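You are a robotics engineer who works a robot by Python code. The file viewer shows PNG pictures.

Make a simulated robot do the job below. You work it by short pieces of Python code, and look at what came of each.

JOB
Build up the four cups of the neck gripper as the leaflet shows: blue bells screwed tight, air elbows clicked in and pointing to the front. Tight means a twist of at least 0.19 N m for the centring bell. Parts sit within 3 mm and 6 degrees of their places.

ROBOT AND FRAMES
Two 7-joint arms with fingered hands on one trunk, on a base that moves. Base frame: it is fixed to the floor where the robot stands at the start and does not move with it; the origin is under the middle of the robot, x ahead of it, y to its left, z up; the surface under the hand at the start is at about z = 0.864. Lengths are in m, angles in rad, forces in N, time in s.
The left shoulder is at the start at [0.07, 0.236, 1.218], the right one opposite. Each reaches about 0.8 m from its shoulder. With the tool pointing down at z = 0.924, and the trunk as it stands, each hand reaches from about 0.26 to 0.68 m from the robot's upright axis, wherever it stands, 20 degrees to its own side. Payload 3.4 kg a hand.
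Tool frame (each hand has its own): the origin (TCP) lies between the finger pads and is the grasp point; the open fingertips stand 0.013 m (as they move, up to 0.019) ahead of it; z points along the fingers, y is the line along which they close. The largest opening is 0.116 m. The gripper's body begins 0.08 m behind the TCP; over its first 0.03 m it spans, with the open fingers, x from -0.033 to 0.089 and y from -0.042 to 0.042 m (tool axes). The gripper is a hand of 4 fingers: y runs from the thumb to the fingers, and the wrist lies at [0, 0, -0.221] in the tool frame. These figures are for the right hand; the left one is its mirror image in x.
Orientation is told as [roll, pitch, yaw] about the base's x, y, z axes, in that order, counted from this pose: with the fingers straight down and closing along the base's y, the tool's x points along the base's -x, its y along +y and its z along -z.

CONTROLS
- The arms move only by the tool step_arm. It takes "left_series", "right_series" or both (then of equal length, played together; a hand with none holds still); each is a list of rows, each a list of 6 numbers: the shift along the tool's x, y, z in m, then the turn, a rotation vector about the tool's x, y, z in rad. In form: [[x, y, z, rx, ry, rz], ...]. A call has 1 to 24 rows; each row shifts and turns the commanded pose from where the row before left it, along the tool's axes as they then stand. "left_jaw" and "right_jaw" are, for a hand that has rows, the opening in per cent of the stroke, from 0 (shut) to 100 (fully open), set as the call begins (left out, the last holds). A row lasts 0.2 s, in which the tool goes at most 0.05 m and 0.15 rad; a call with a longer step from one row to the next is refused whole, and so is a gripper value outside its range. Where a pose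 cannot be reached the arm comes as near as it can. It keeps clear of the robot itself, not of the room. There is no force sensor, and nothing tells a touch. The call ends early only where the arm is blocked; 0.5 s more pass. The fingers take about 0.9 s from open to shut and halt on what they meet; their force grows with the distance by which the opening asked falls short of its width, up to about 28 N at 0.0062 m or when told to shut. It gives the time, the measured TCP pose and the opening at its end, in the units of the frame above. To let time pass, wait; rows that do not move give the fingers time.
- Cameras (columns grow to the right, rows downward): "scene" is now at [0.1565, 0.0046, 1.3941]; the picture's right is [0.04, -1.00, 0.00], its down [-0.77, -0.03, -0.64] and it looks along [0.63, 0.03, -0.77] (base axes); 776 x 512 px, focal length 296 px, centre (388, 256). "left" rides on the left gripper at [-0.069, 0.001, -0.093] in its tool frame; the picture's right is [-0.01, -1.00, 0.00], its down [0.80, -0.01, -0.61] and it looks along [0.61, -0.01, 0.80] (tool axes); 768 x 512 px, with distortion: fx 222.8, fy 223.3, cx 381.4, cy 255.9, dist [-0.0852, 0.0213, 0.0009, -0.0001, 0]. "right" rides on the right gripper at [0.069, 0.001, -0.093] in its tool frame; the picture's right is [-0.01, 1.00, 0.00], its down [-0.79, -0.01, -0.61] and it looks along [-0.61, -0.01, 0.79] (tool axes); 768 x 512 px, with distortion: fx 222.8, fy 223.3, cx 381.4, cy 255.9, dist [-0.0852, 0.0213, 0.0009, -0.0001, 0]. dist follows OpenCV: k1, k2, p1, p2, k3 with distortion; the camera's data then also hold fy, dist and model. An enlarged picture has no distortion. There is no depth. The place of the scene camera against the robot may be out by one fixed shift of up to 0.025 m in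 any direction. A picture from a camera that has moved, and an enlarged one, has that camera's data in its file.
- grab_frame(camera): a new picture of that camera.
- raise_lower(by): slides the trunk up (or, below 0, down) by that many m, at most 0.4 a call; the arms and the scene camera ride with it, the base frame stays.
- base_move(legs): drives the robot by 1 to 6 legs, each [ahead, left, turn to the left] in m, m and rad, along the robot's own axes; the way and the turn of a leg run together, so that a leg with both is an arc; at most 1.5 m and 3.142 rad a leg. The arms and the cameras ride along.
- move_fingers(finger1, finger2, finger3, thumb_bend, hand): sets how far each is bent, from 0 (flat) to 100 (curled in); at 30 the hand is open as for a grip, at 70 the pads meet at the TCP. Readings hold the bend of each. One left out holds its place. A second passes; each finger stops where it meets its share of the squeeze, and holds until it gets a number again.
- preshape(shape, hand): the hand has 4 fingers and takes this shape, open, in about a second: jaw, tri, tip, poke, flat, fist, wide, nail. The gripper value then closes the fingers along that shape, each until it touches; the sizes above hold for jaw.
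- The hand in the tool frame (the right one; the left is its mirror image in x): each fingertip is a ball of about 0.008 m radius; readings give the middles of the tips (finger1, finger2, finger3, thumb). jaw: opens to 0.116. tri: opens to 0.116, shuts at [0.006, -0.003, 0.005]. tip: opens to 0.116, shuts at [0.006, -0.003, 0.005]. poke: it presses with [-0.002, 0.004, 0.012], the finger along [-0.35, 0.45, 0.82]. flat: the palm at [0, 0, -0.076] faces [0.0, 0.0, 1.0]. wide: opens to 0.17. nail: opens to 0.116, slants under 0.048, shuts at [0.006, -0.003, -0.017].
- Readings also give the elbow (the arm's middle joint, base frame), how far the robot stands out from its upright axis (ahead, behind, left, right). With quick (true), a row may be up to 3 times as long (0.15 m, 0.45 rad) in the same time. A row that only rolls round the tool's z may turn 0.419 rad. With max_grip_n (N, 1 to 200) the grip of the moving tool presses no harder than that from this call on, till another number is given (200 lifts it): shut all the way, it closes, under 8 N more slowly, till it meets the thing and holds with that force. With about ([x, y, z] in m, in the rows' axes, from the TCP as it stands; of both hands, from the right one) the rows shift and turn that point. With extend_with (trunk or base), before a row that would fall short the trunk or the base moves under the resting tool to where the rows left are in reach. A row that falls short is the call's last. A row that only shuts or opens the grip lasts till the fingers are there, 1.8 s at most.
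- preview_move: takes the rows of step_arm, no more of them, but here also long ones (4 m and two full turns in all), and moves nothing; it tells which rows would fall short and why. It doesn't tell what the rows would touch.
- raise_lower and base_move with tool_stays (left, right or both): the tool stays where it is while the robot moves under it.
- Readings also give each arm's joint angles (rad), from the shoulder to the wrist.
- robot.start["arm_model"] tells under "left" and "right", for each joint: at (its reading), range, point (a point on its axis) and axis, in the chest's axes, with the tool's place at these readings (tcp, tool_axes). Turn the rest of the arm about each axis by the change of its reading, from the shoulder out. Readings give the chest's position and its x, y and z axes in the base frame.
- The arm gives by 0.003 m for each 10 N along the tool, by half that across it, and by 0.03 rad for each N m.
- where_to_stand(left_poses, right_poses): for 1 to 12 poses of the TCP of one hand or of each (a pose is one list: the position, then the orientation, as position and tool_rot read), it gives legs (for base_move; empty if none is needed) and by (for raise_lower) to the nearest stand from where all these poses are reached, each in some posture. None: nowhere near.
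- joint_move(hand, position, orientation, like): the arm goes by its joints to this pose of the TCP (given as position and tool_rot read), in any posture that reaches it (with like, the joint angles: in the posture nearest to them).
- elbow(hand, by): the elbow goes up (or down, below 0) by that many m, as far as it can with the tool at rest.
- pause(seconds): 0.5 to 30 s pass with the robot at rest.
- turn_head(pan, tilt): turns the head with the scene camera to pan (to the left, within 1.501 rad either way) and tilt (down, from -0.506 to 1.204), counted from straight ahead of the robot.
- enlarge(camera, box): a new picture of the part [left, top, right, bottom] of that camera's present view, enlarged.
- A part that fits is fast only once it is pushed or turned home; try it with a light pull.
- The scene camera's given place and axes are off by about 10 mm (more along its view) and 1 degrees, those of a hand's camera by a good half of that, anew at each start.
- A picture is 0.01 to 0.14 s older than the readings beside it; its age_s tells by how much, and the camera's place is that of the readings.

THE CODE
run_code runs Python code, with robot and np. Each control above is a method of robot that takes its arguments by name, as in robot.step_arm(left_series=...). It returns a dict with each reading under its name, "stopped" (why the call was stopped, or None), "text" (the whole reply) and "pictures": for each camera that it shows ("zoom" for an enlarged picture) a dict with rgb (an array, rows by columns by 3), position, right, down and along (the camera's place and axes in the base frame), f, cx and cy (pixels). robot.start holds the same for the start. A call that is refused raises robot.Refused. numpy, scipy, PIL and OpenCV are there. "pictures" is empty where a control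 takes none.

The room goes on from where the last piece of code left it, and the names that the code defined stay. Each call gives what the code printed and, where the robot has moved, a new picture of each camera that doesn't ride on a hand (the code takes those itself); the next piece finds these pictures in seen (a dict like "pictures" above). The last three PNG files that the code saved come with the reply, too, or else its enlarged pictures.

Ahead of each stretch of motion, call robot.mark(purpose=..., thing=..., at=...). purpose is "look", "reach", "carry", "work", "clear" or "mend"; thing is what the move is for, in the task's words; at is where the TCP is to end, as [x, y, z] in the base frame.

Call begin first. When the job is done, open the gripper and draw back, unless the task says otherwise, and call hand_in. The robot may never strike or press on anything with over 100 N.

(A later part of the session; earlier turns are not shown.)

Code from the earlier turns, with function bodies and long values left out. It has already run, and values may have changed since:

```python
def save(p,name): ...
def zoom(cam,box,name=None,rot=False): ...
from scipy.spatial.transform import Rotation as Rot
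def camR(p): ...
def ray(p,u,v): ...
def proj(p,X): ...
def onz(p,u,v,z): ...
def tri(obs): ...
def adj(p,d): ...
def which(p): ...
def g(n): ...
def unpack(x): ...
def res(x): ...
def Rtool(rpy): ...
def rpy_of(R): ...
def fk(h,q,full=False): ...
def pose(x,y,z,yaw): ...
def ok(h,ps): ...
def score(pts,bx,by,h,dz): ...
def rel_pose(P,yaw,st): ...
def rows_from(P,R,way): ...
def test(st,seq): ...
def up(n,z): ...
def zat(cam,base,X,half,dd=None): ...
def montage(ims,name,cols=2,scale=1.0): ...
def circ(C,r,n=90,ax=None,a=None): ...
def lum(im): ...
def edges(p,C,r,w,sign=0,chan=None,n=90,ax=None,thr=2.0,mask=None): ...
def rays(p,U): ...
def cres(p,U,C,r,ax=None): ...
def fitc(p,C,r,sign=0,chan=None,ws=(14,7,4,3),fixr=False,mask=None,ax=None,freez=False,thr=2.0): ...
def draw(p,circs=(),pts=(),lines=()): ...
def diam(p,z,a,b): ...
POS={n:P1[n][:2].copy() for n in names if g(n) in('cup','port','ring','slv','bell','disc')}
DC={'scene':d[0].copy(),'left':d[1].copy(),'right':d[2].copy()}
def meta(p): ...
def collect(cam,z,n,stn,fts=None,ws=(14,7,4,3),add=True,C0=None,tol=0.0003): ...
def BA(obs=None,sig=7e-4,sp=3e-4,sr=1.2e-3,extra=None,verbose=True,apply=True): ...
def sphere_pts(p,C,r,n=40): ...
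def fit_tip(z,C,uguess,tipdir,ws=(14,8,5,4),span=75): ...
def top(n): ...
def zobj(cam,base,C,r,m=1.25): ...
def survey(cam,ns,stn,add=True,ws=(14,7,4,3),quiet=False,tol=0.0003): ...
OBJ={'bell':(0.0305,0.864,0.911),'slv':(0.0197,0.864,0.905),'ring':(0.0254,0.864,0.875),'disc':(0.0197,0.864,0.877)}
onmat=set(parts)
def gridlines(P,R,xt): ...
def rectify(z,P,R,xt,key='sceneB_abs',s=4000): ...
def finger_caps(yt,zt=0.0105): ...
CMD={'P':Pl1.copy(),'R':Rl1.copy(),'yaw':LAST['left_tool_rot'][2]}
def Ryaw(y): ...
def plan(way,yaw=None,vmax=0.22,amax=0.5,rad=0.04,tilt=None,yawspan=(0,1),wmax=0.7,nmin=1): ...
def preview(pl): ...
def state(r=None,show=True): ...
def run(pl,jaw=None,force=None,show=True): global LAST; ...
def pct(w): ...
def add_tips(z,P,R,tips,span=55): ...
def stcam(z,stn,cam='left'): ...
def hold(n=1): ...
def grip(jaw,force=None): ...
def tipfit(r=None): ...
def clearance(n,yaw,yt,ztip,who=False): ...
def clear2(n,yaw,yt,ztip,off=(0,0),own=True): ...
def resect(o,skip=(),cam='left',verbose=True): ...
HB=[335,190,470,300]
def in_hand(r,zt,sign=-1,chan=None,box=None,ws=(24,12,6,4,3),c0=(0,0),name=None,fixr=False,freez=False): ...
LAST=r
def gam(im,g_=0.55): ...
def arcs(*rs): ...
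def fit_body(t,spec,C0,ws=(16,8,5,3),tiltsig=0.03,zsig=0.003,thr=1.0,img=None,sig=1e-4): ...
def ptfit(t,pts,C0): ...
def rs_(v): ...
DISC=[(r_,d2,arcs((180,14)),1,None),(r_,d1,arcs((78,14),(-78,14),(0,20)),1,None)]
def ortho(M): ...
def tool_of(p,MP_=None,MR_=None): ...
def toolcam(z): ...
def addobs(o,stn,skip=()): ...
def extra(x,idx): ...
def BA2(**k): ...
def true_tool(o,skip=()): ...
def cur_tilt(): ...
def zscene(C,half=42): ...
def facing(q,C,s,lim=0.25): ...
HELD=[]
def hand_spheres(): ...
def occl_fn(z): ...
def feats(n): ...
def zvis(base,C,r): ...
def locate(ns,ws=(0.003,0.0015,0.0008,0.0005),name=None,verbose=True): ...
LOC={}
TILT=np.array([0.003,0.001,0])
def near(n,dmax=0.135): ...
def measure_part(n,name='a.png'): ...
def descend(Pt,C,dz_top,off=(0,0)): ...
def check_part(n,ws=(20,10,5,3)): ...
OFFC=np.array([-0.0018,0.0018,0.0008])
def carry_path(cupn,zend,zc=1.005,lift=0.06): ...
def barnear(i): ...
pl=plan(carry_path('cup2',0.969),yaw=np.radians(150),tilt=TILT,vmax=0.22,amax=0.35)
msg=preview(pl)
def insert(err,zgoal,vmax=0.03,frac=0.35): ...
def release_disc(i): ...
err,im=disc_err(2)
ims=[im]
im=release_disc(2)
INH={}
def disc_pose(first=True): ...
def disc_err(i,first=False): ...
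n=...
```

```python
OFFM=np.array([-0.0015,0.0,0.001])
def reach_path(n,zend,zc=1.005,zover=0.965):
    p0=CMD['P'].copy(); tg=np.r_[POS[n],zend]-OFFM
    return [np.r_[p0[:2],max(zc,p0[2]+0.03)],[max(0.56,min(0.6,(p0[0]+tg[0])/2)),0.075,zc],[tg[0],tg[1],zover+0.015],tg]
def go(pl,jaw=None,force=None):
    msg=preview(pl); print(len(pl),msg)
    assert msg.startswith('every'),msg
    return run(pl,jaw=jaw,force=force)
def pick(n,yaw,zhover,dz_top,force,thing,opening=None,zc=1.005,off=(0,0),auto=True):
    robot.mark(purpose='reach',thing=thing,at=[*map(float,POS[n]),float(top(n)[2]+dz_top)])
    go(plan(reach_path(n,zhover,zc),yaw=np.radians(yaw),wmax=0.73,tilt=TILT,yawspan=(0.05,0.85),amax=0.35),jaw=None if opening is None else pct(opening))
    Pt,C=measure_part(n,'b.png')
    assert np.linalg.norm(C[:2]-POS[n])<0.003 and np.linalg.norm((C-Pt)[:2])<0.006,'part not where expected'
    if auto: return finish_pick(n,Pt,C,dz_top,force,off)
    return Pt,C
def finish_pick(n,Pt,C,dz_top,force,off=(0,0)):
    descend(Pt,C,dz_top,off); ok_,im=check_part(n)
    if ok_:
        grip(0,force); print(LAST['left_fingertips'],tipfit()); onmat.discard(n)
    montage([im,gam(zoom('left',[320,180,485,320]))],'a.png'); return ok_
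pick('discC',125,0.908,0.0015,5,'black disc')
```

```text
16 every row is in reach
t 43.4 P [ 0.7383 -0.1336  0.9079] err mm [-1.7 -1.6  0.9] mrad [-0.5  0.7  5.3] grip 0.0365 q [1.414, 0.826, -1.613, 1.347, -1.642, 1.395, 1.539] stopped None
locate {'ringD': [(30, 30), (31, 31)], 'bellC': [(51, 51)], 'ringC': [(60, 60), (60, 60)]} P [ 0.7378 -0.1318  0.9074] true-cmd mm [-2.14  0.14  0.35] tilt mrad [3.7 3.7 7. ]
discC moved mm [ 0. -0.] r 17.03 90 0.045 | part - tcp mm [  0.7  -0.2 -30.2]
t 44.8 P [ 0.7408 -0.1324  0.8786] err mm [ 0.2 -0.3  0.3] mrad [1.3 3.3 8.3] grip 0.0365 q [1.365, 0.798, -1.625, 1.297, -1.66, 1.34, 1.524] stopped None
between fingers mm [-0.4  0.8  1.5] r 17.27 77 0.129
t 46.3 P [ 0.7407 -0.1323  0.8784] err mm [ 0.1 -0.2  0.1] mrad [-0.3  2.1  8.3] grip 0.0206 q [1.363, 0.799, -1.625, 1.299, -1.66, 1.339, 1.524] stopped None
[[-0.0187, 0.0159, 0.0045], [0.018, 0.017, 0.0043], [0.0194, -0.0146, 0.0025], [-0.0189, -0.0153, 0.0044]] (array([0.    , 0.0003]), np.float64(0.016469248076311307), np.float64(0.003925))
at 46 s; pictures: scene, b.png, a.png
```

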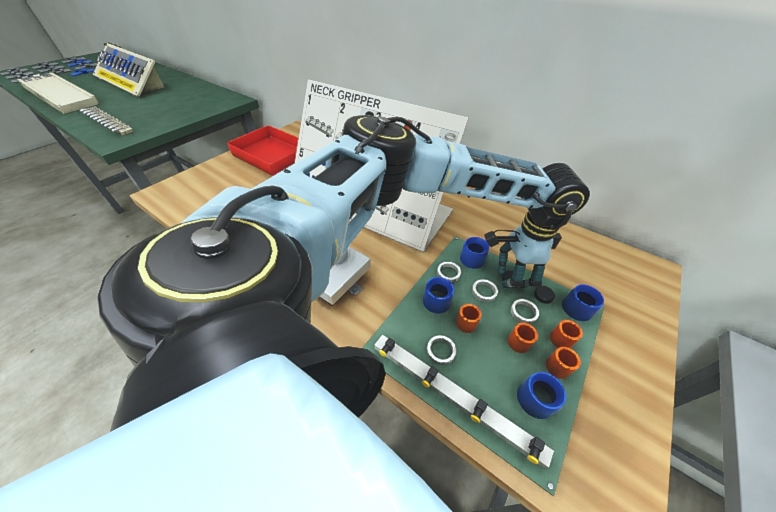

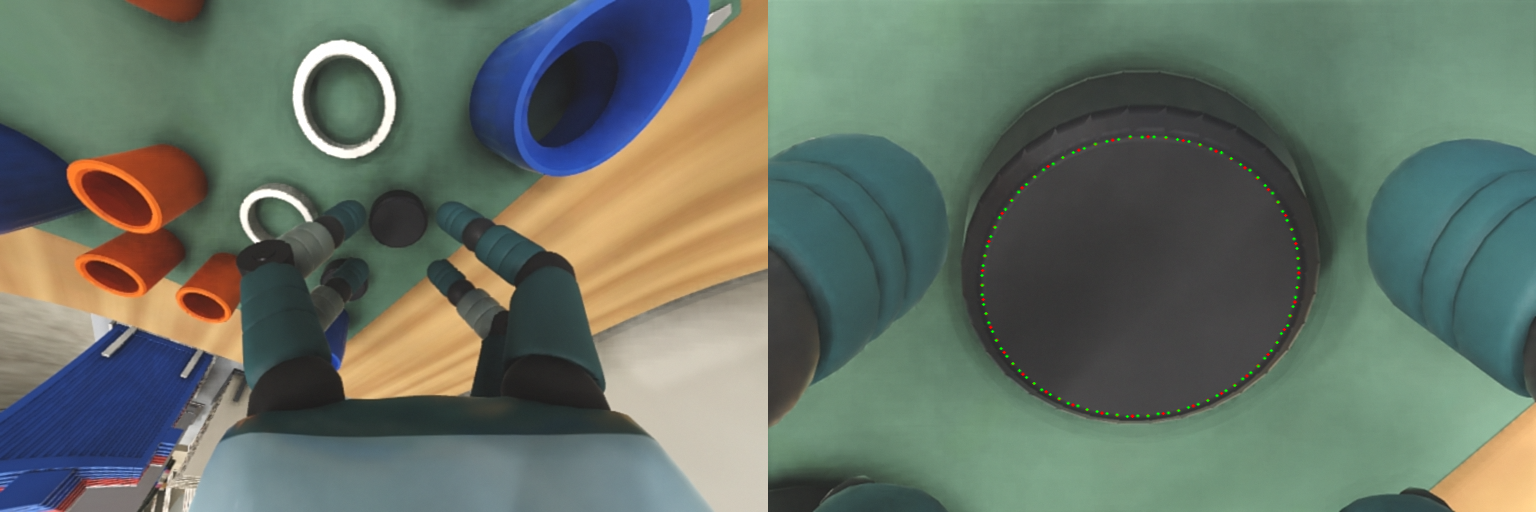

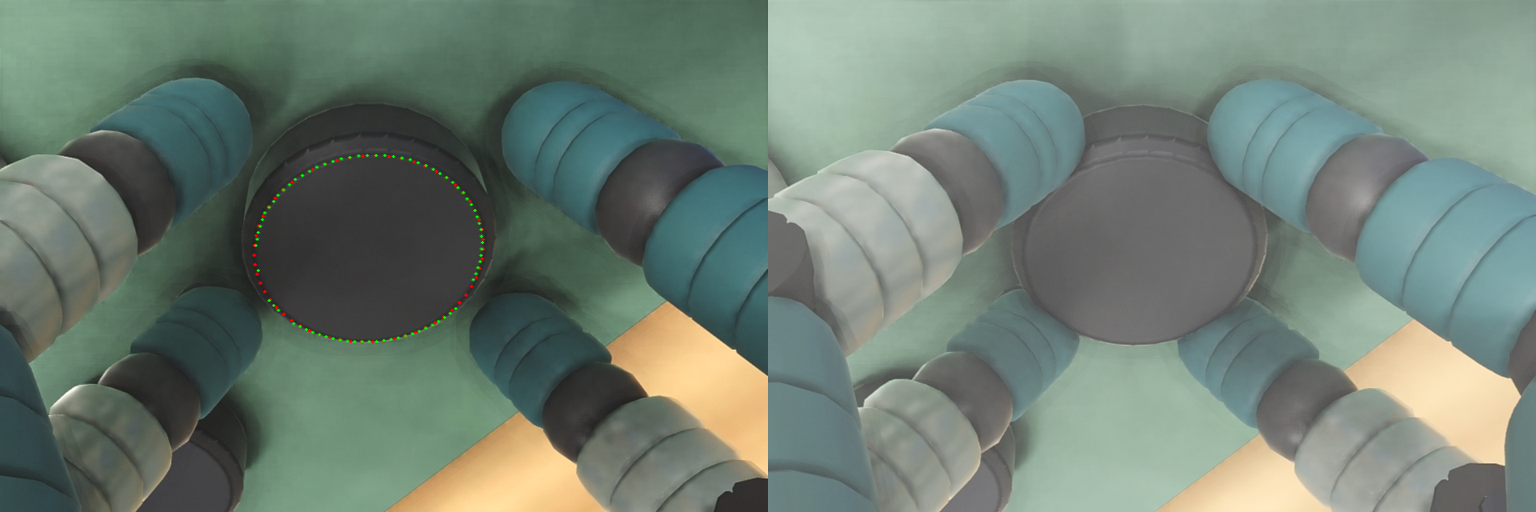

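```python
def place_disc(i,yaw):
    HELD[:]=[(np.array([0,0,0.007]),0.0215)]; c='cup%d'%i
    robot.mark(purpose='carry',thing='black disc',at=[*map(float,POS[c]),0.962])
    go(plan(carry_path(c,0.969),yaw=np.radians(yaw),tilt=TILT,vmax=0.22,amax=0.35)); print(LAST['left_fingertips'])
    err,im=disc_err(i,True); ims=[im]
    if np.hypot(*err[:2])<0.005 and 0.002<err[2]<0.009 and np.degrees(np.arccos(INH['A'][2,2]))<3:
        insert(err,-0.0015); err,im=disc_err(i); ims.append(im)
        if np.hypot(*err[:2])<0.001 and err[2]<0.001: ims+=[release_disc(i),zscene(top(c))]
    montage(ims,'a.png')
OFFC=np.array([-0.001,0.0016,0.0008])
place_disc(3,140)
```

```text
18 every row is in reach
t 50.5 P [0.5399 0.3784 0.9675] err mm [-2.5  0.1 -0.7] mrad [ 0.6 -1.4 -4.5] grip 0.0191 q [1.625, 2.15, -1.677, 1.503, -1.599, 1.501, 0.616] stopped None
[[-0.0195, 0.0145, 0.0032], [0.0188, 0.0162, 0.0044], [0.0187, -0.0138, 0.0031], [-0.0189, -0.0153, 0.0044]]
locate {'port2': [(25, 25), (25, 25), (57, 57)], 'cup3': [(7, 7)], 'port3': [(25, 25), (25, 25), (60, 60)], 'cup4': [(50, 50)], 'port4': [(17, 17)]} P [0.5412 0.3801 0.9681] true-cmd mm [-1.2   1.73 -0.08] tilt mrad [ 4.2  4.3 -2.7]
body mm [ 0.45 -0.04  2.06] tilt deg [ 0.5 -1. ] n [9, 30] med mm 0.031
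disc bottom - cup [0.0057 0.14   4.0634]
t 51.6 P [0.5403 0.3782 0.9635] err mm [-2.1  0.   0.9] mrad [ 0.8 -4.2 -4.5] grip 0.02 q [1.623, 2.15, -1.693, 1.497, -1.597, 1.485, 0.614] stopped None
locate {'port2': [(25, 25), (25, 25), (57, 57)], 'port3': [(25, 25), (25, 25), (60, 60)], 'cup4': [(49, 49)], 'port4': [(16, 16)]} P [0.5409 0.3808 0.963 ] true-cmd mm [-1.51  2.62  0.36] tilt mrad [ 5.   2.4 -2.2]
body mm [-0.33  0.08  1.42] tilt deg [0.3 1.2] n [9, 31] med mm 0.019
disc bottom - cup [-0.6085  0.98   -0.4194]
at 52 s; pictures: scene, a.png
```

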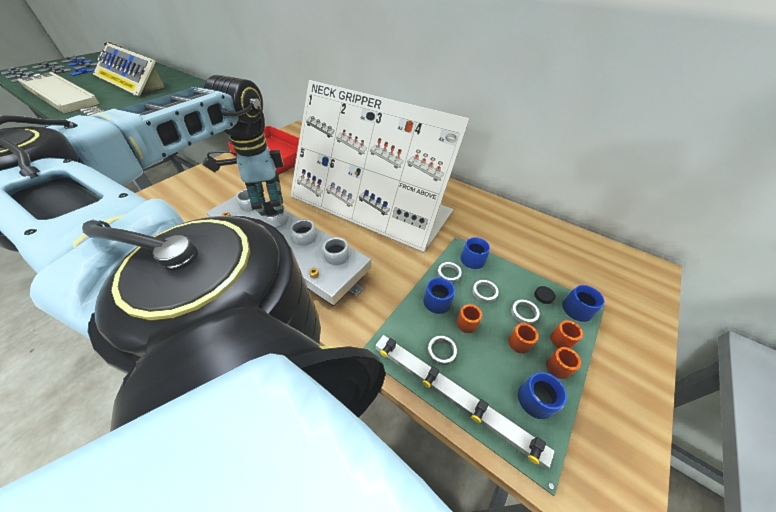

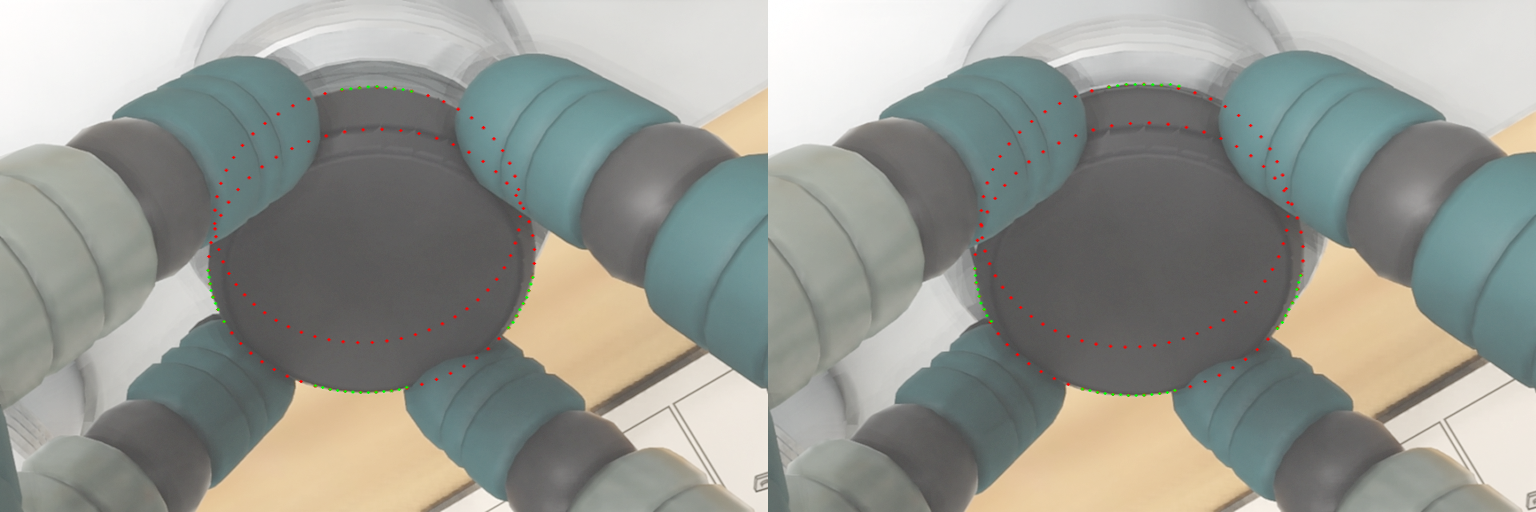

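```python
def release_disc(i,dl=(0,0,0)):
    robot.mark(purpose='clear',thing='black disc',at=[*map(float,CMD['P'])])
    run([(CMD['P']+dl,CMD['R'].copy(),CMD['yaw'])]*2,jaw=pct(0.034)); HELD[:]=[]; locate(barnear(i),verbose=False)
    zh=zoom('left',[310,150,490,300]); q=adj(zh,DC['left']+LOC['v']); c='cup%d'%i
    return draw(q,[(top(c),0.02106),(np.r_[POS[c],0.931],0.0195,(0,255,0))])
montage([release_disc(3,(0.0003,-0.0006,0)),zscene(top('cup3'))],'a.png')
out=[(clear2('discD',np.radians(a),yt,0.8735,(ox,oy)),a,yt,ox,oy) for a in range(74,130,3) for yt in(0.024,0.025) for ox in(-0.001,0,0.001) for oy in(-0.001,0,0.001)]
out.sort(reverse=True);print(np.array(out[:5]),POS['discD'])
```

```text
t 53.0 P [0.54   0.378  0.9631] err mm [-2.7  0.4  0.5] mrad [ 2.1 -2.7 -4.5] grip 0.0339 q [1.623, 2.15, -1.695, 1.499, -1.597, 1.484, 0.614] stopped None
[[  0.0037  83.       0.025    0.       0.    ]
 [  0.0037  80.       0.025    0.       0.    ]
 [  0.003   83.       0.025    0.       0.001 ]
 [  0.003   83.       0.025    0.      -0.001 ]
 [  0.003  122.       0.025    0.       0.    ]] [ 0.7364 -0.2029]
at 53 s; pictures: scene, a.png
```

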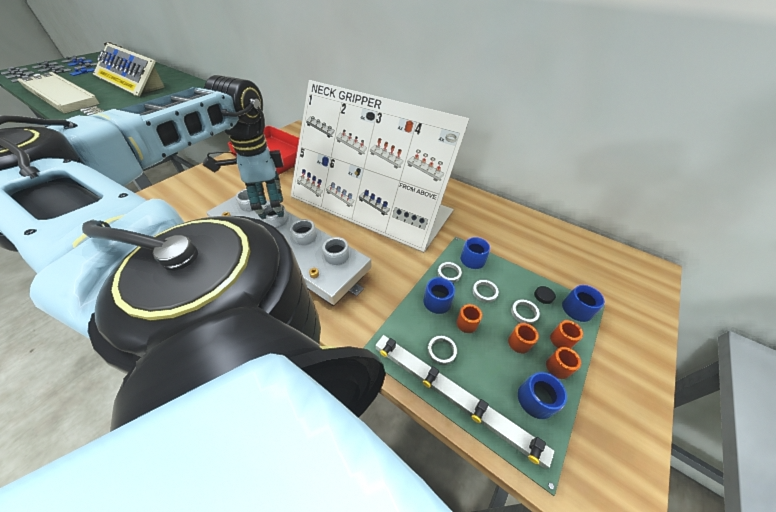

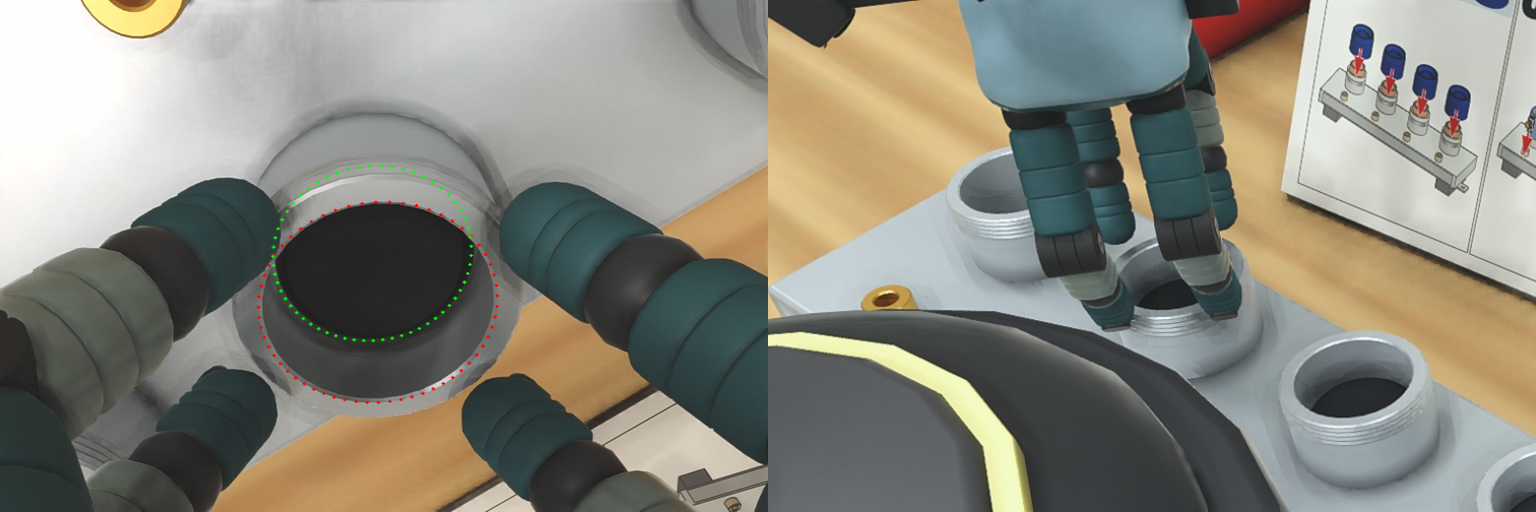

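```python
POS['discD']=np.array([0.7378,-0.2025])
Pt,C=pick('discD',82,0.92,0.0015,5,'black disc',auto=False)
POS['discD']=C[:2].copy()
out=[(clear2('discD',np.radians(a),0.025,0.8735),a) for a in range(74,92,2)];print(np.array(out).T)
```

```text
19 every row is in reach
t 57.5 P [ 0.7364 -0.203   0.9199] err mm [-2.9 -0.5  0.9] mrad [-2.3 -3.1 -2.2] grip 0.0339 q [1.433, 0.627, -1.595, 1.22, -1.646, 1.431, 0.853] stopped None
locate {'slvB': [(51, 60)], 'ringD': [(41, 41), (44, 44)], 'bellD': [(42, 43)], 'ringC': [(37, 37), (38, 38)]} P [ 0.7364 -0.2023  0.9201] true-cmd mm [-2.87  0.25  1.09] tilt mrad [ 1.5 -3.6 -1. ]
discD moved mm [0.6 0.7] r 16.92 87 0.046 | part - tcp mm [  2.    0.4 -43. ]
[[ 0.0027  0.0037  0.0037  0.0037  0.0037  0.0037  0.0037  0.0037  0.0033]
 [74.     76.     78.     80.     82.     84.     86.     88.     90.    ]]
at 57 s; pictures: scene, b.png
```

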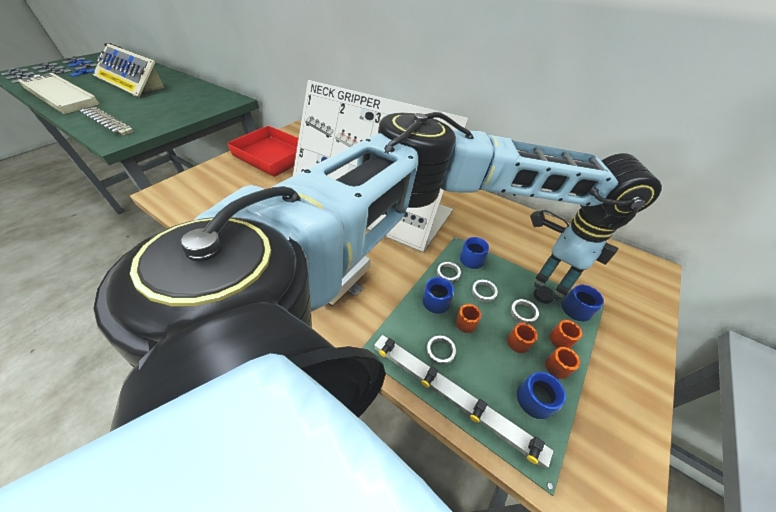

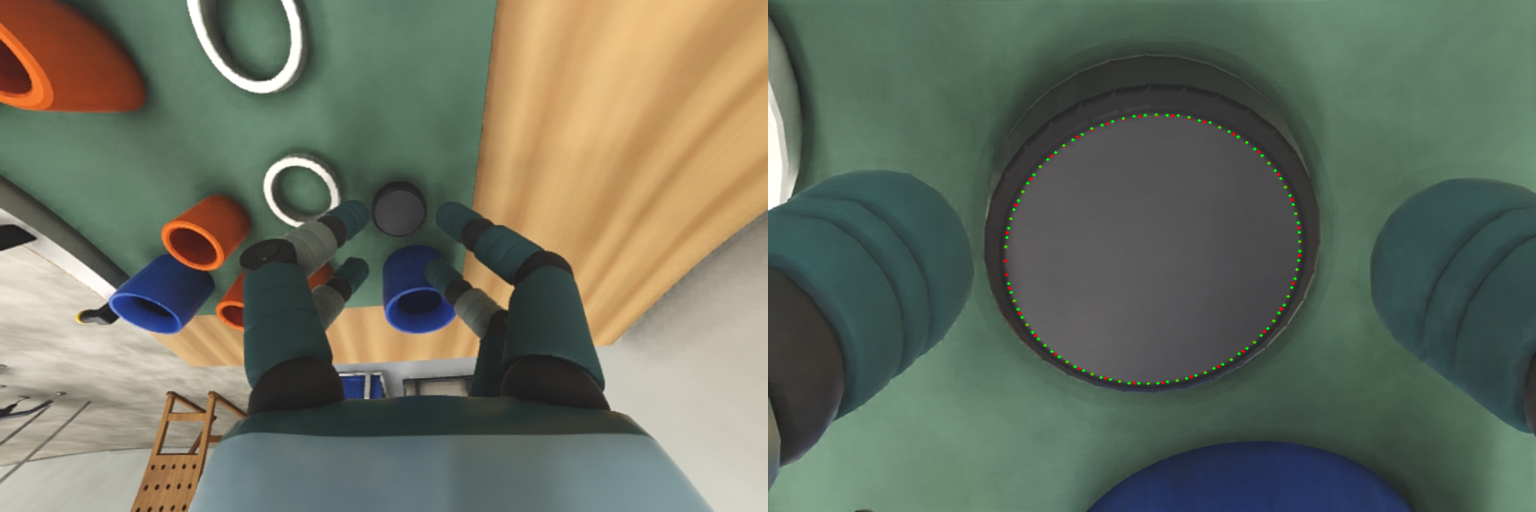

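```python
print(finish_pick('discD',Pt,C,0.0015,5))
```

```text
t 59.2 P [ 0.7402 -0.2014  0.8788] err mm [-1.1  0.7  1.3] mrad [-2.  -1.1 -2.2] grip 0.0339 q [1.363, 0.585, -1.613, 1.134, -1.669, 1.354, 0.817] stopped None
between fingers mm [0.5 1.6 1.5] r 16.99 84 0.055
t 60.5 P [ 0.7401 -0.2014  0.8785] err mm [-1.2  0.7  1. ] mrad [-2.  -1.1 -2.2] grip 0.0173 q [1.363, 0.585, -1.613, 1.136, -1.669, 1.354, 0.819] stopped None
[[-0.019, 0.0168, 0.004], [0.0192, 0.0124, 0.0032], [0.0185, -0.0176, 0.0039], [-0.0195, -0.0137, 0.0044]] (array([-0.0003, -0.0004]), np.float64(0.016392495389267056), np.float64(0.003875))
True
at 60 s; pictures: scene, a.png
```

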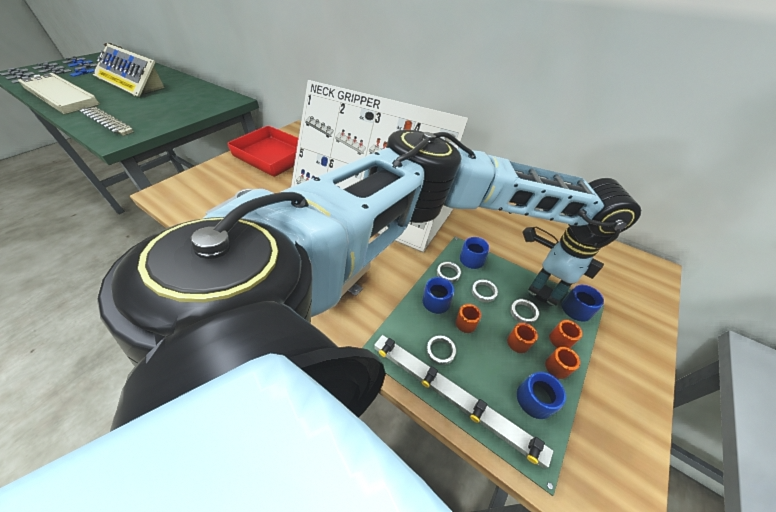

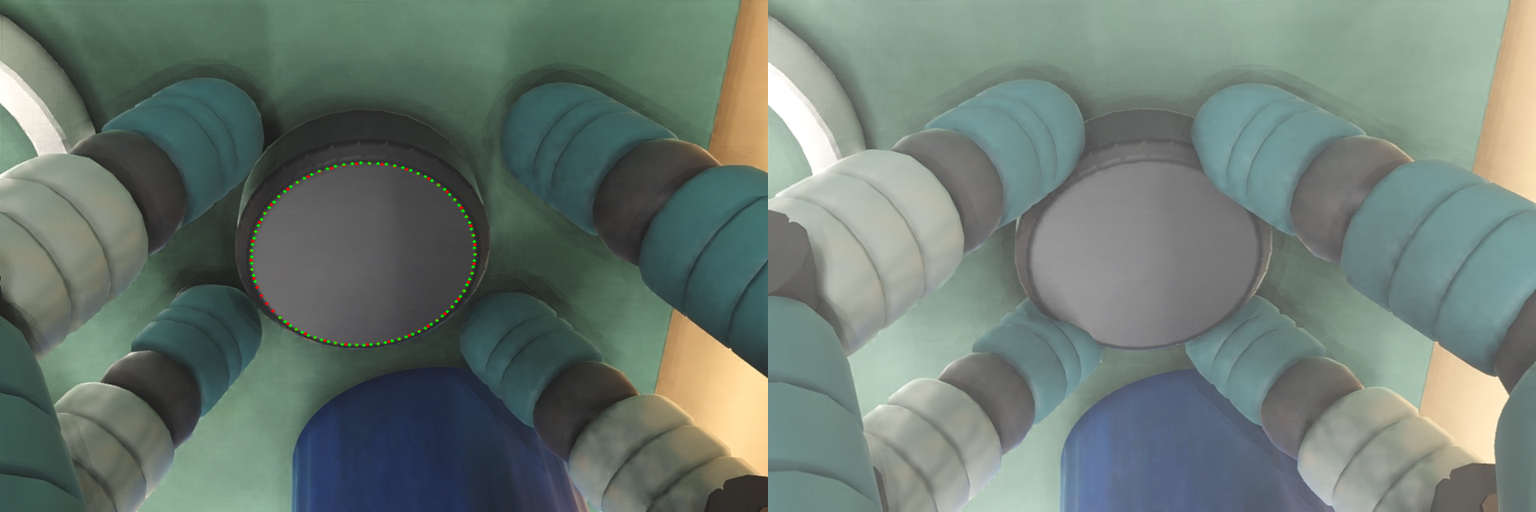

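```python
def place_disc(i,yaw):
    HELD[:]=[(np.array([0,0,0.007]),0.0215)]; c='cup%d'%i
    robot.mark(purpose='carry',thing='black disc',at=[*map(float,POS[c]),0.962])
    go(plan(carry_path(c,0.969),yaw=np.radians(yaw),tilt=TILT,vmax=0.22,amax=0.35,wmax=0.73,yawspan=(0.15,0.95))); print(LAST['left_fingertips'])
    err,im=disc_err(i,True); ims=[im]
    if np.hypot(*err[:2])<0.005 and 0.002<err[2]<0.009 and np.degrees(np.arccos(INH['A'][2,2]))<3:
        insert(err,-0.0015); Pt,Rt=locate(barnear(i)); err=Pt+Rt@(INH['C']+INH['A']@[0,0,0.0125])-top(c); print('bottom - cup',err*1e3)
        ims.append(gam(zoom('left',HB)))
        if np.hypot(*err[:2])<0.0012 and err[2]<0.001: ims+=[release_disc(i,np.r_[-0.6*err[:2],0]),zscene(top(c))]
    montage(ims,'a.png')
place_disc(4,160)
```

```text
22 every row is in reach
t 65.4 P [0.5402 0.4733 0.9681] err mm [-3.9  0.1 -0.1] mrad [-2.3  0.9  3.5] grip 0.0182 q [1.592, 1.936, -1.677, 0.915, -1.522, 1.497, 0.595] stopped None
[[-0.0191, 0.0157, 0.0037], [0.0192, 0.0123, 0.0039], [0.0186, -0.0163, 0.0034], [-0.0189, -0.0145, 0.0035]]
locate {'cup3': [(17, 17)], 'port3': [(26, 26), (26, 26), (58, 58)], 'cup4': [(6, 6)], 'port4': [(25, 25), (19, 25), (60, 60)]} P [0.5412 0.476  0.968 ] true-cmd mm [-2.91  2.83 -0.24] tilt mrad [-7.1 -0.2  2.6]
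body mm [ 0.33 -0.32  0.53] tilt deg [ 1.2 -1.3] n [9, 29] med mm 0.028
disc bottom - cup [-1.6666  1.6738  5.435 ]
t 66.9 P [0.5439 0.4723 0.9633] err mm [-1.9  0.8  2. ] mrad [-1.8 -3.6  3.5] grip 0.0186 q [1.595, 1.925, -1.705, 0.906, -1.51, 1.475, 0.597] stopped None
locate {'cup3': [(20, 20)], 'port3': [(25, 25), (25, 25), (57, 57)], 'cup4': [(5, 6)], 'port4': [(25, 25), (15, 25), (60, 60)]} P [0.5434 0.475  0.9629] true-cmd mm [-2.35  3.42  1.66] tilt mrad [-2.9 -3.   4.6]
bottom - cup [0.5935 0.6478 0.4066]
t 69.4 P [0.5433 0.4695 0.9602] err mm [-2.1 -1.7 -1.1] mrad [-0.1  1.1  2.5] grip 0.0349 q [1.592, 1.936, -1.705, 0.927, -1.51, 1.473, 0.606] stopped None
at 69 s; pictures: scene, a.png
```

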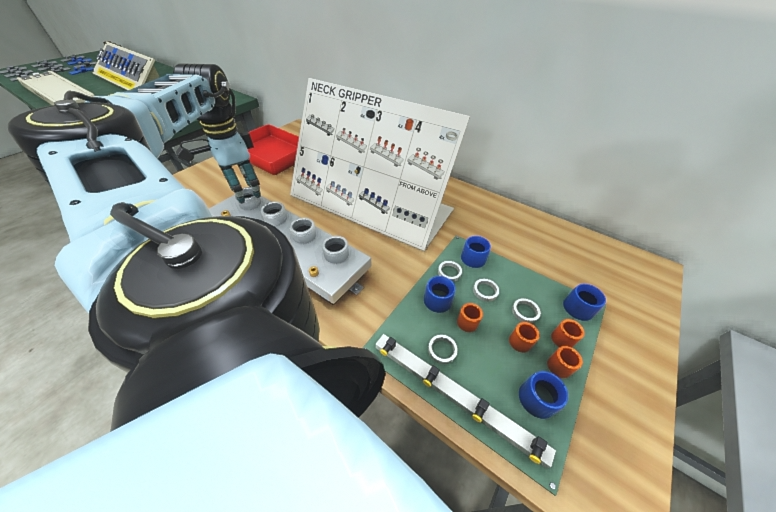

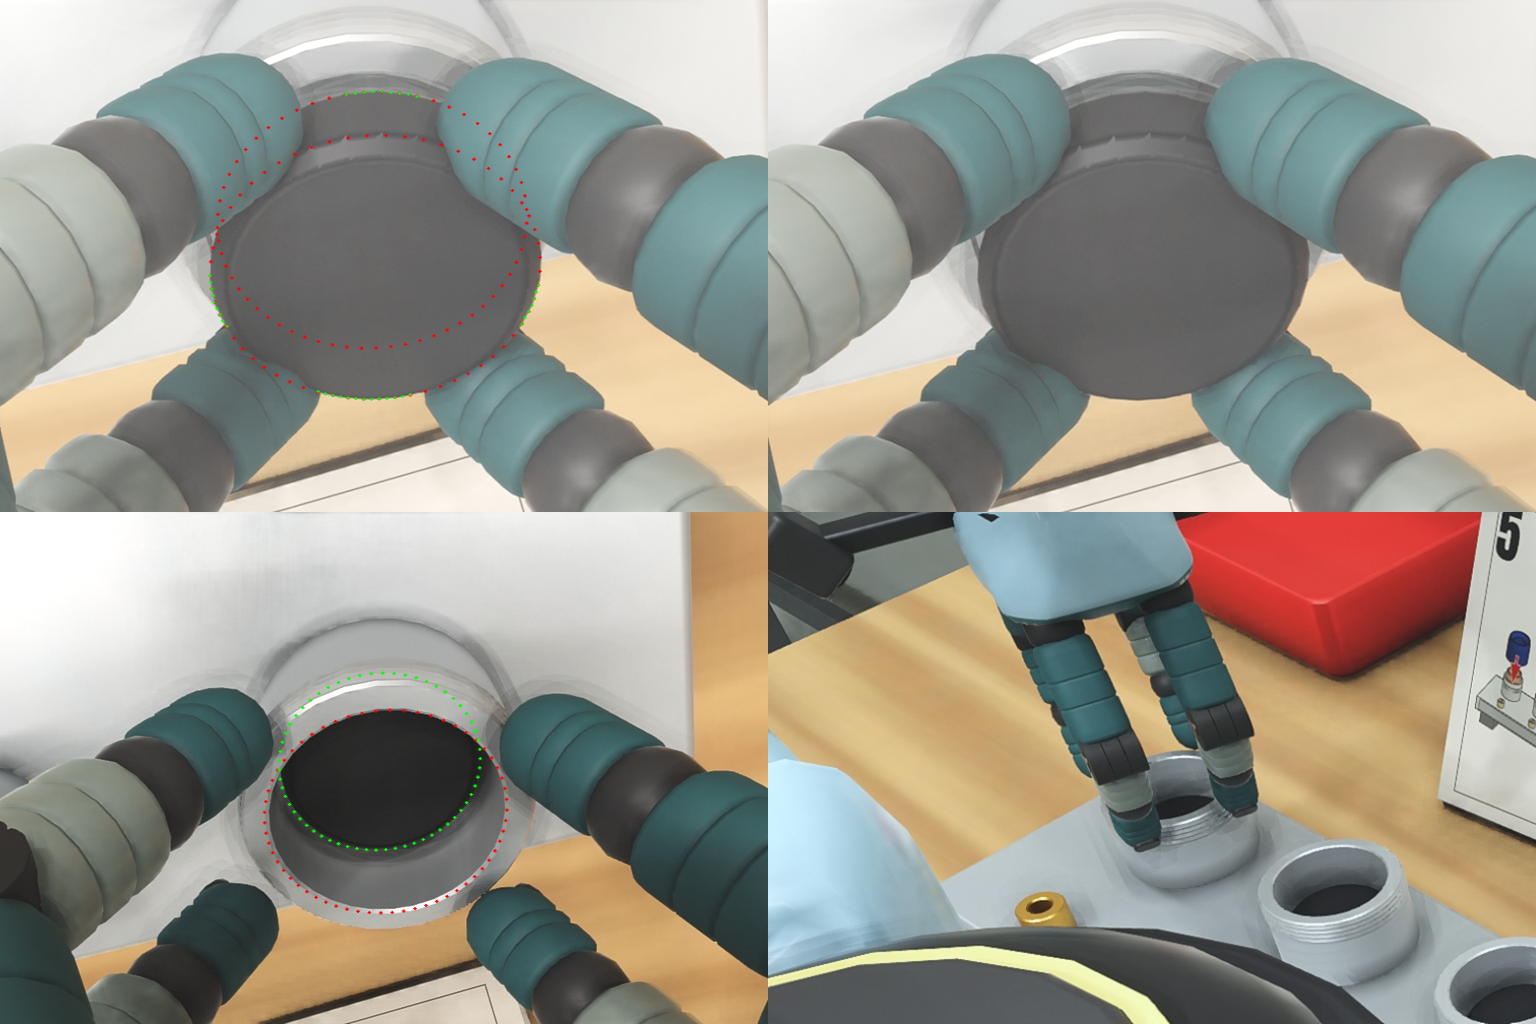

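```python
OBJ['slv']=(0.0197,0.864,0.906)
print('    ',list(range(0,180,10)))
for n in('slvA','slvB','slvC','slvD'):
    print(n,[int(round(1e3*clearance(n,np.radians(a),0.026,0.896))) for a in range(0,180,10)])
onmat-= {'slvA','slvB'}
for n in('slvC','slvD'):
    print(n,[int(round(1e3*clearance(n,np.radians(a),0.026,0.896))) for a in range(0,180,10)])
onmat-= {'slvC'}
print('D',[int(round(1e3*clearance('slvD',np.radians(a),0.026,0.896))) for a in range(0,180,10)])
onmat|={'slvA','slvB','slvC'}
```

```text
[0, 10, 20, 30, 40, 50, 60, 70, 80, 90, 100, 110, 120, 130, 140, 150, 160, 170]
slvA [1, -2, -3, -1, 2, 7, 12, 17, 21, 16, 11, 7, 2, -2, -3, -2, 1, 5]
slvB [12, 8, 6, 6, 8, 13, 16, 15, 17, 20, 19, 18, 13, 9, 6, 5, 7, 11]
slvC [12, 8, 6, 5, 2, -2, -5, -5, -3, 1, 1, -1, -4, -6, -4, -1, 5, 10]
slvD [15, 15, 13, 8, 2, -2, -5, -5, -3, 1, 3, -1, -4, -6, -4, -1, 5, 10]
slvC [15, 14, 10, 5, 2, -2, -5, -5, -3, 1, 1, -1, -4, -6, -4, -1, 5, 10]
slvD [15, 18, 13, 8, 2, -2, -5, -5, -3, 1, 3, -1, -4, -6, -4, -1, 5, 10]
D [24, 22, 21, 22, 18, 15, 15, 16, 20, 18, 15, 15, 16, 19, 22, 24, 26, 27]
at 69 s; pictures: none, as the robot has not moved
```

```python
OFFM=np.array([-0.002,0.0003,0.001])
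Pt,C=pick('slvB',100,0.938,-0.003,6,'orange sleeve',opening=0.037,auto=False)
z=zoom('left',[310,150,490,290]); q=adj(z,DC['left']+LOC['v'])
Ci,ri,U,e=fitc(q,C+[0,0,0.001],0.0152,1,ws=(14,6,3)); print(Ci,ri,len(U),e)
montage([draw(q,[(C,0.0197),(np.r_[C[:2],0.866],0.0197,(0,0,255))],U),z],'a.png')
```

```text
20 every row is in reach
t 74.3 P [ 0.6021 -0.194   0.9375] err mm [-3.  -0.3  0.5] mrad [-0.7 -2.6  2.7] grip 0.0371 q [1.459, 0.876, -1.63, 1.908, -1.691, 1.459, 1.607] stopped None
locate {'ringD': [(31, 31), (31, 31)], 'slvC': [(43, 43)], 'slvD': [(27, 29)], 'slvA': [(32, 34)], 'ringC': [(60, 60), (60, 60)]} P [ 0.6015 -0.1934  0.936 ] true-cmd mm [-3.6   0.38 -1.02] tilt mrad [ 2.8 -2.   1.5]
slvB moved mm [-0.  0.] r 19.66 86 0.03 | part - tcp mm [  1.6  -0.1 -31.8]
[ 0.603  -0.1929  0.9052] 0.014815616677960922 90 2.2842595373231146e-05
at 74 s; pictures: scene, b.png, a.png
```

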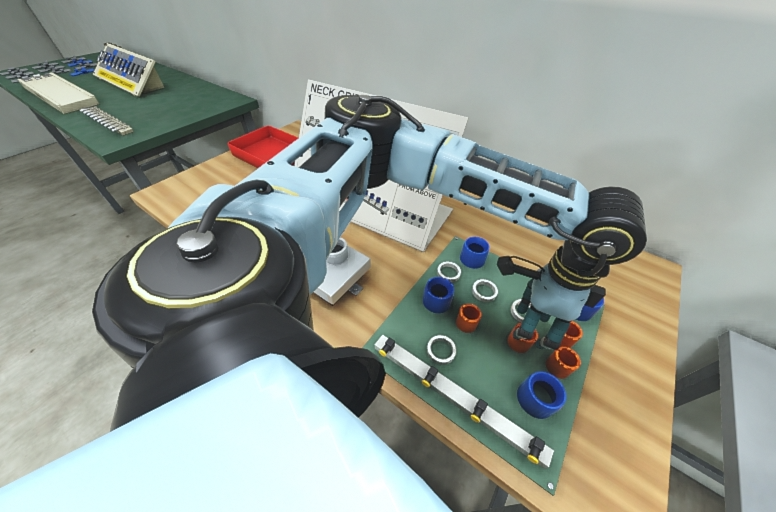

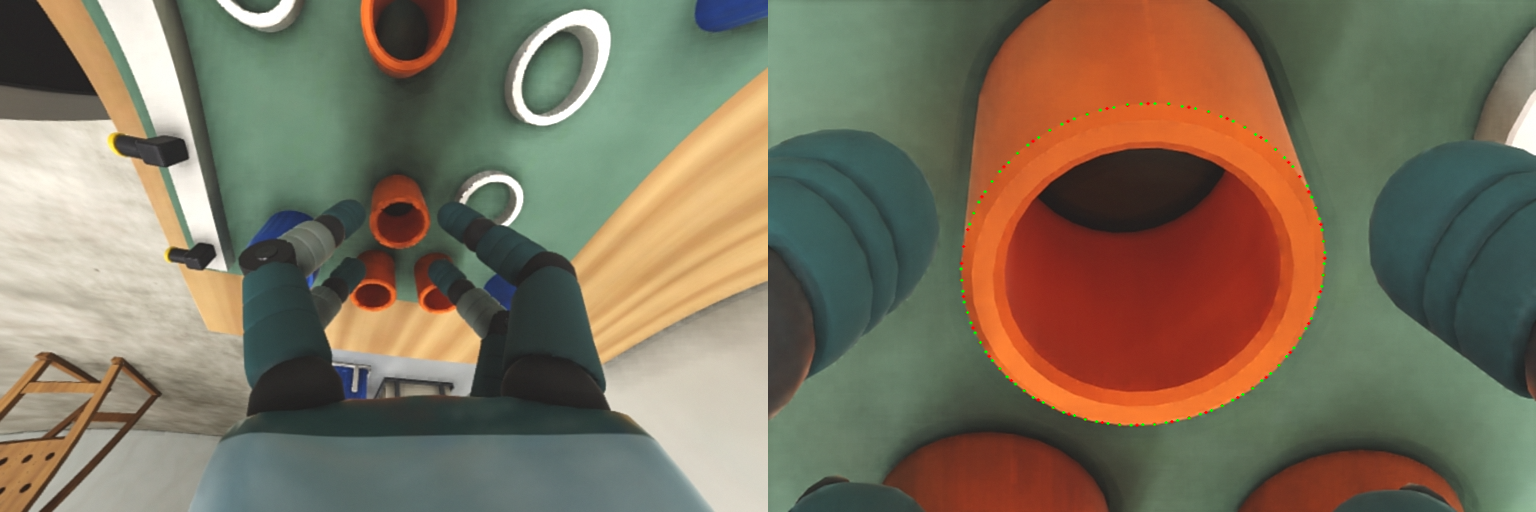

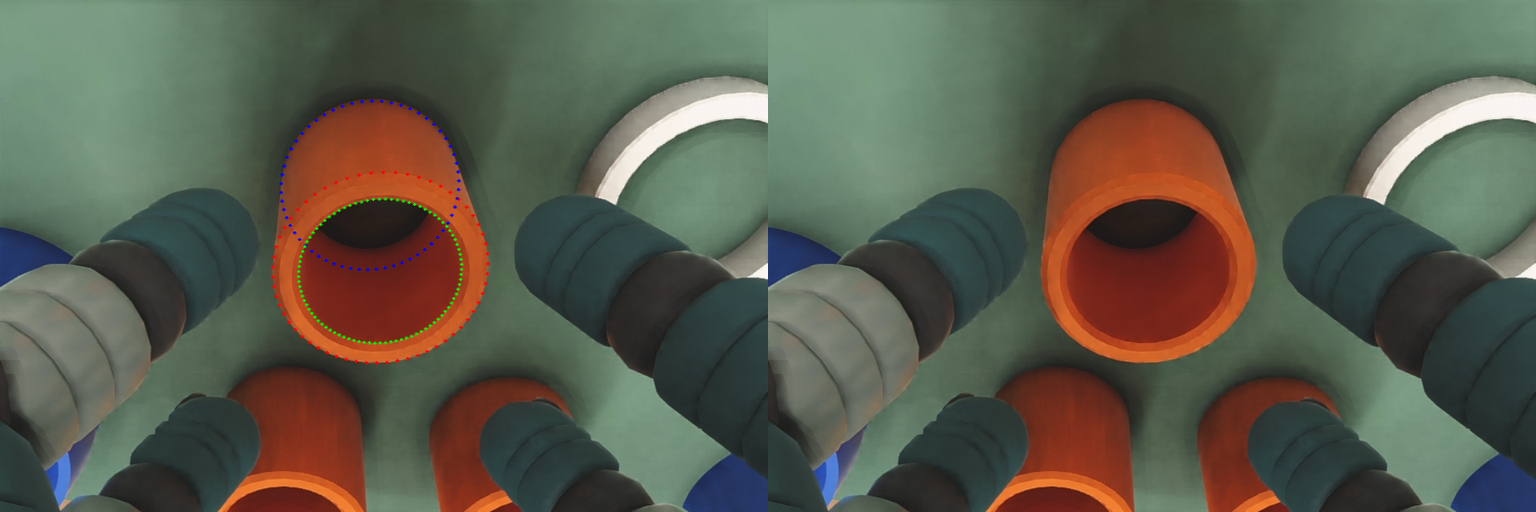

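```python
ALL=lambda a:True
ORG=[1,0,-1]
SLV=[(0.0149,0,ALL,1,None),(0.01968,0,arcs((0,22),(80,10),(-80,10)),-1,ORG),(0.01968,0.039,arcs((180,32)),-1,ORG)]
SB=[325,170,480,300]
def slv_pose(first=True,spec=None):
    z=zoom('left',SB); t=toolcam(z)
    C,A,im=fit_body(t,spec or SLV,np.array([0,0,-0.003]) if first else INH['C'],ws=(20,10,5,3) if first else (10,5,3),thr=2,tiltsig=0.05)
    INH.update(C=C,A=A); return C,A,im
print(finish_pick('slvB',Pt,C,-0.003,6))
C_,A_,im=slv_pose(); montage([im],'b.png',cols=1)
```

```text
t 75.9 P [ 0.6053 -0.194   0.9031] err mm [-1.4 -0.2  0.9] mrad [-0.7 -2.6  4.7] grip 0.0371 q [1.401, 0.859, -1.66, 1.864, -1.747, 1.398, 1.597] stopped None
between fingers mm [ 0.5  1.3 -0.9] r 19.79 61 0.052
t 77.4 P [ 0.6052 -0.1938  0.9026] err mm [-1.5  0.   0.4] mrad [-0.7 -2.6  4.7] grip 0.0191 q [1.4, 0.859, -1.66, 1.866, -1.749, 1.396, 1.597] stopped None
[[-0.0186, 0.0147, 0.0054], [0.019, 0.0177, 0.0034], [0.0186, -0.018, 0.0042], [-0.0186, -0.0178, 0.0046]] (array([ 0.0008, -0.0007]), np.float64(0.01733412074459825), np.float64(0.0044))
True
body mm [ 0.05 -0.61 -2.67] tilt deg [-1.1 -0.3] n [116, 29, 21] med mm 0.032
at 77 s; pictures: scene, a.png, b.png
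```

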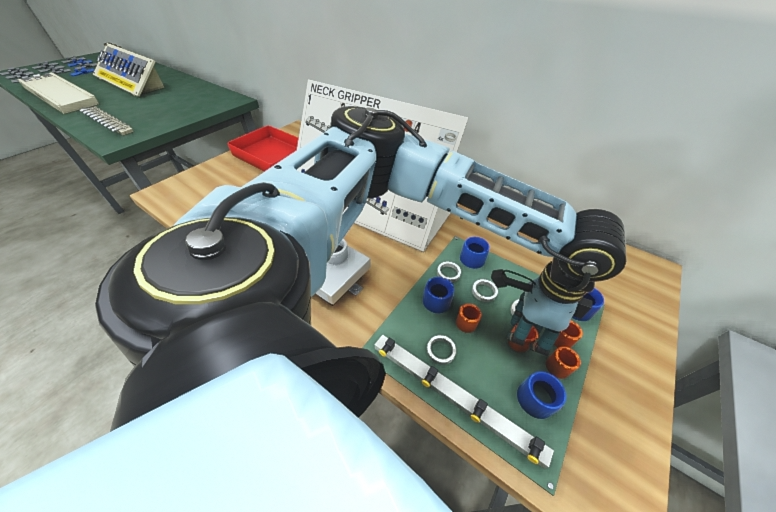

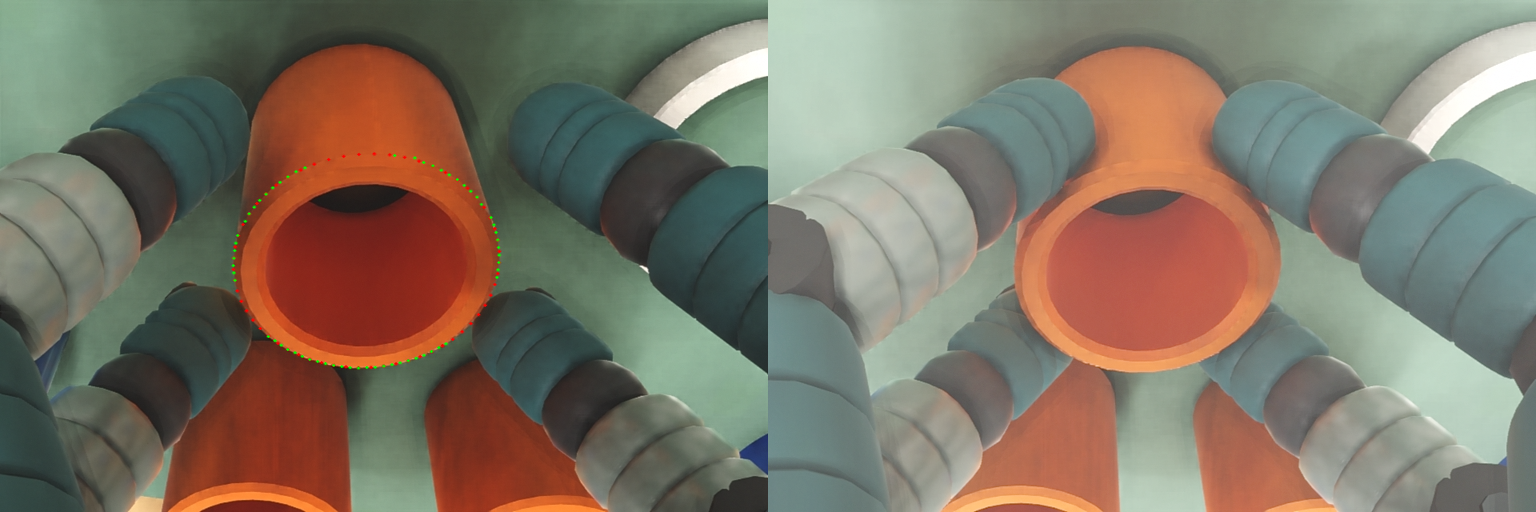

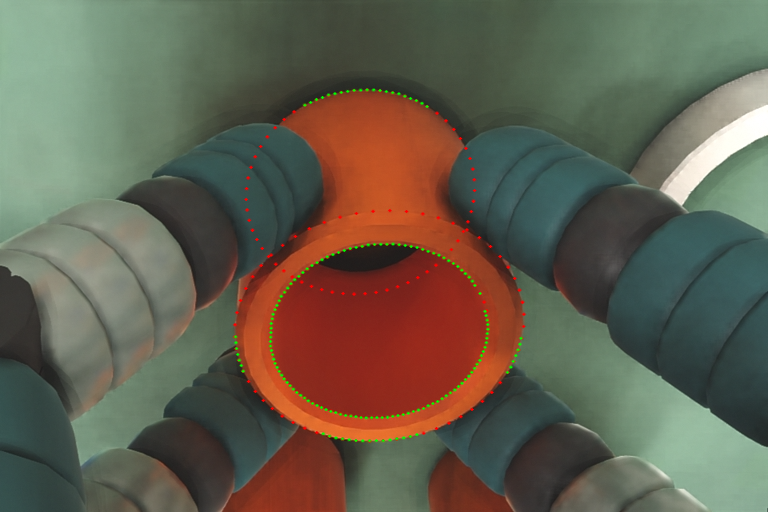

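```python
OFFS={1:np.array([-0.0018,0.0018,0.0008]),2:np.array([-0.0008,0.0015,0.0008]),3:np.array([-0.0013,0.002,0.0003]),4:np.array([-0.0026,0.003,0.0005])}
def body_err(i,L):
    """bottom of the held part against the cup rim, and the turn that would set it upright"""
    Pt,Rt=LOC['P'],LOC['R']; b=Pt+Rt@(INH['C']+INH['A']@[0,0,L]); ax=Rt@INH['A'][:,2]; rot=np.cross(ax,[0,0,-1.])
    err=b-top('cup%d'%i); print('bottom - rim mm',np.round(err*1e3,2),'lean deg',np.round(np.degrees(rot[:2]),2)); return err,rot,b-Pt
def insert2(err,rot,arm,zgoal,zmid=0.002,vmax=0.03,gain=1.0):
    p0=CMD['P'].copy(); rot=rot*gain; sh=np.cross(rot,arm); t0=cur_tilt()
    a=p0+[-err[0]-sh[0],-err[1]-sh[1],min(0,zmid-err[2])]; b=np.r_[a[:2],p0[2]+zgoal-err[2]]
    R1=Rot.from_rotvec(t0+rot).as_matrix()@Ryaw(CMD['yaw']); Rm=Rot.from_rotvec(t0+rot*0.6).as_matrix()@Ryaw(CMD['yaw']); y=CMD['yaw']
    pl=[(p0+(a-p0)*0.6,Rm,y),(a,R1,y)]
    n=max(1,int(np.ceil(abs(b[2]-a[2])/(vmax*0.2)*1.3)))
    for k in range(1,n+1):
        u=k/n; pl.append((a+(b-a)*(0.5*u+0.5*u*u*(3-2*u)),R1,y))
    return run(pl)
def carry(i,yaw,zend,thing,zat_,zc=1.02,lift=0.06):
    global OFFC
    OFFC=OFFS[i]; c='cup%d'%i
    robot.mark(purpose='carry',thing=thing,at=[*map(float,POS[c]),zat_])
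    go(plan(carry_path(c,zend,zc,lift),yaw=np.radians(yaw),tilt=TILT,vmax=0.22,amax=0.35,wmax=0.73,yawspan=(0.15,0.95))); print(LAST['left_fingertips'])
HELD[:]=[(np.array([0,0,z_]),0.021) for z_ in(-0.002,0.01,0.02,0.03)]
carry(4,160,0.9935,'orange sleeve',0.971)
locate(barnear(4)); C_,A_,im=slv_pose(False); E4=body_err(4,0.0403)
montage([im,zscene(top('cup4'))],'a.png')
```

```text
21 every row is in reach
t 83.0 P [0.5444 0.4717 0.9926] err mm [-1.3 -0.1 -0.4] mrad [-0.4  0.2  2.5] grip 0.0199 q [1.567, 1.936, -1.573, 0.927, -1.567, 1.566, 0.609] stopped None
[[-0.0193, 0.0153, 0.0037], [0.019, 0.0177, 0.0034], [0.019, -0.0172, 0.0054], [-0.0186, -0.0178, 0.0046]]
locate {'cup3': [(22, 22)], 'port3': [(25, 25), (25, 25), (60, 60)], 'cup4': [(18, 18)], 'port4': [(25, 25), (21, 25), (60, 60)]} P [0.5446 0.4745 0.9929] true-cmd mm [-1.12  2.72 -0.11] tilt mrad [-3.2 -2.   4.5]
body mm [ 0.32 -0.51 -3.02] tilt deg [-0.4 -0.7] n [108, 28, 21] med mm 0.034
bottom - rim mm [ 1.43 -0.14  6.12] lean deg [ 0.35 -0.73]
at 83 s; pictures: scene, a.png
```

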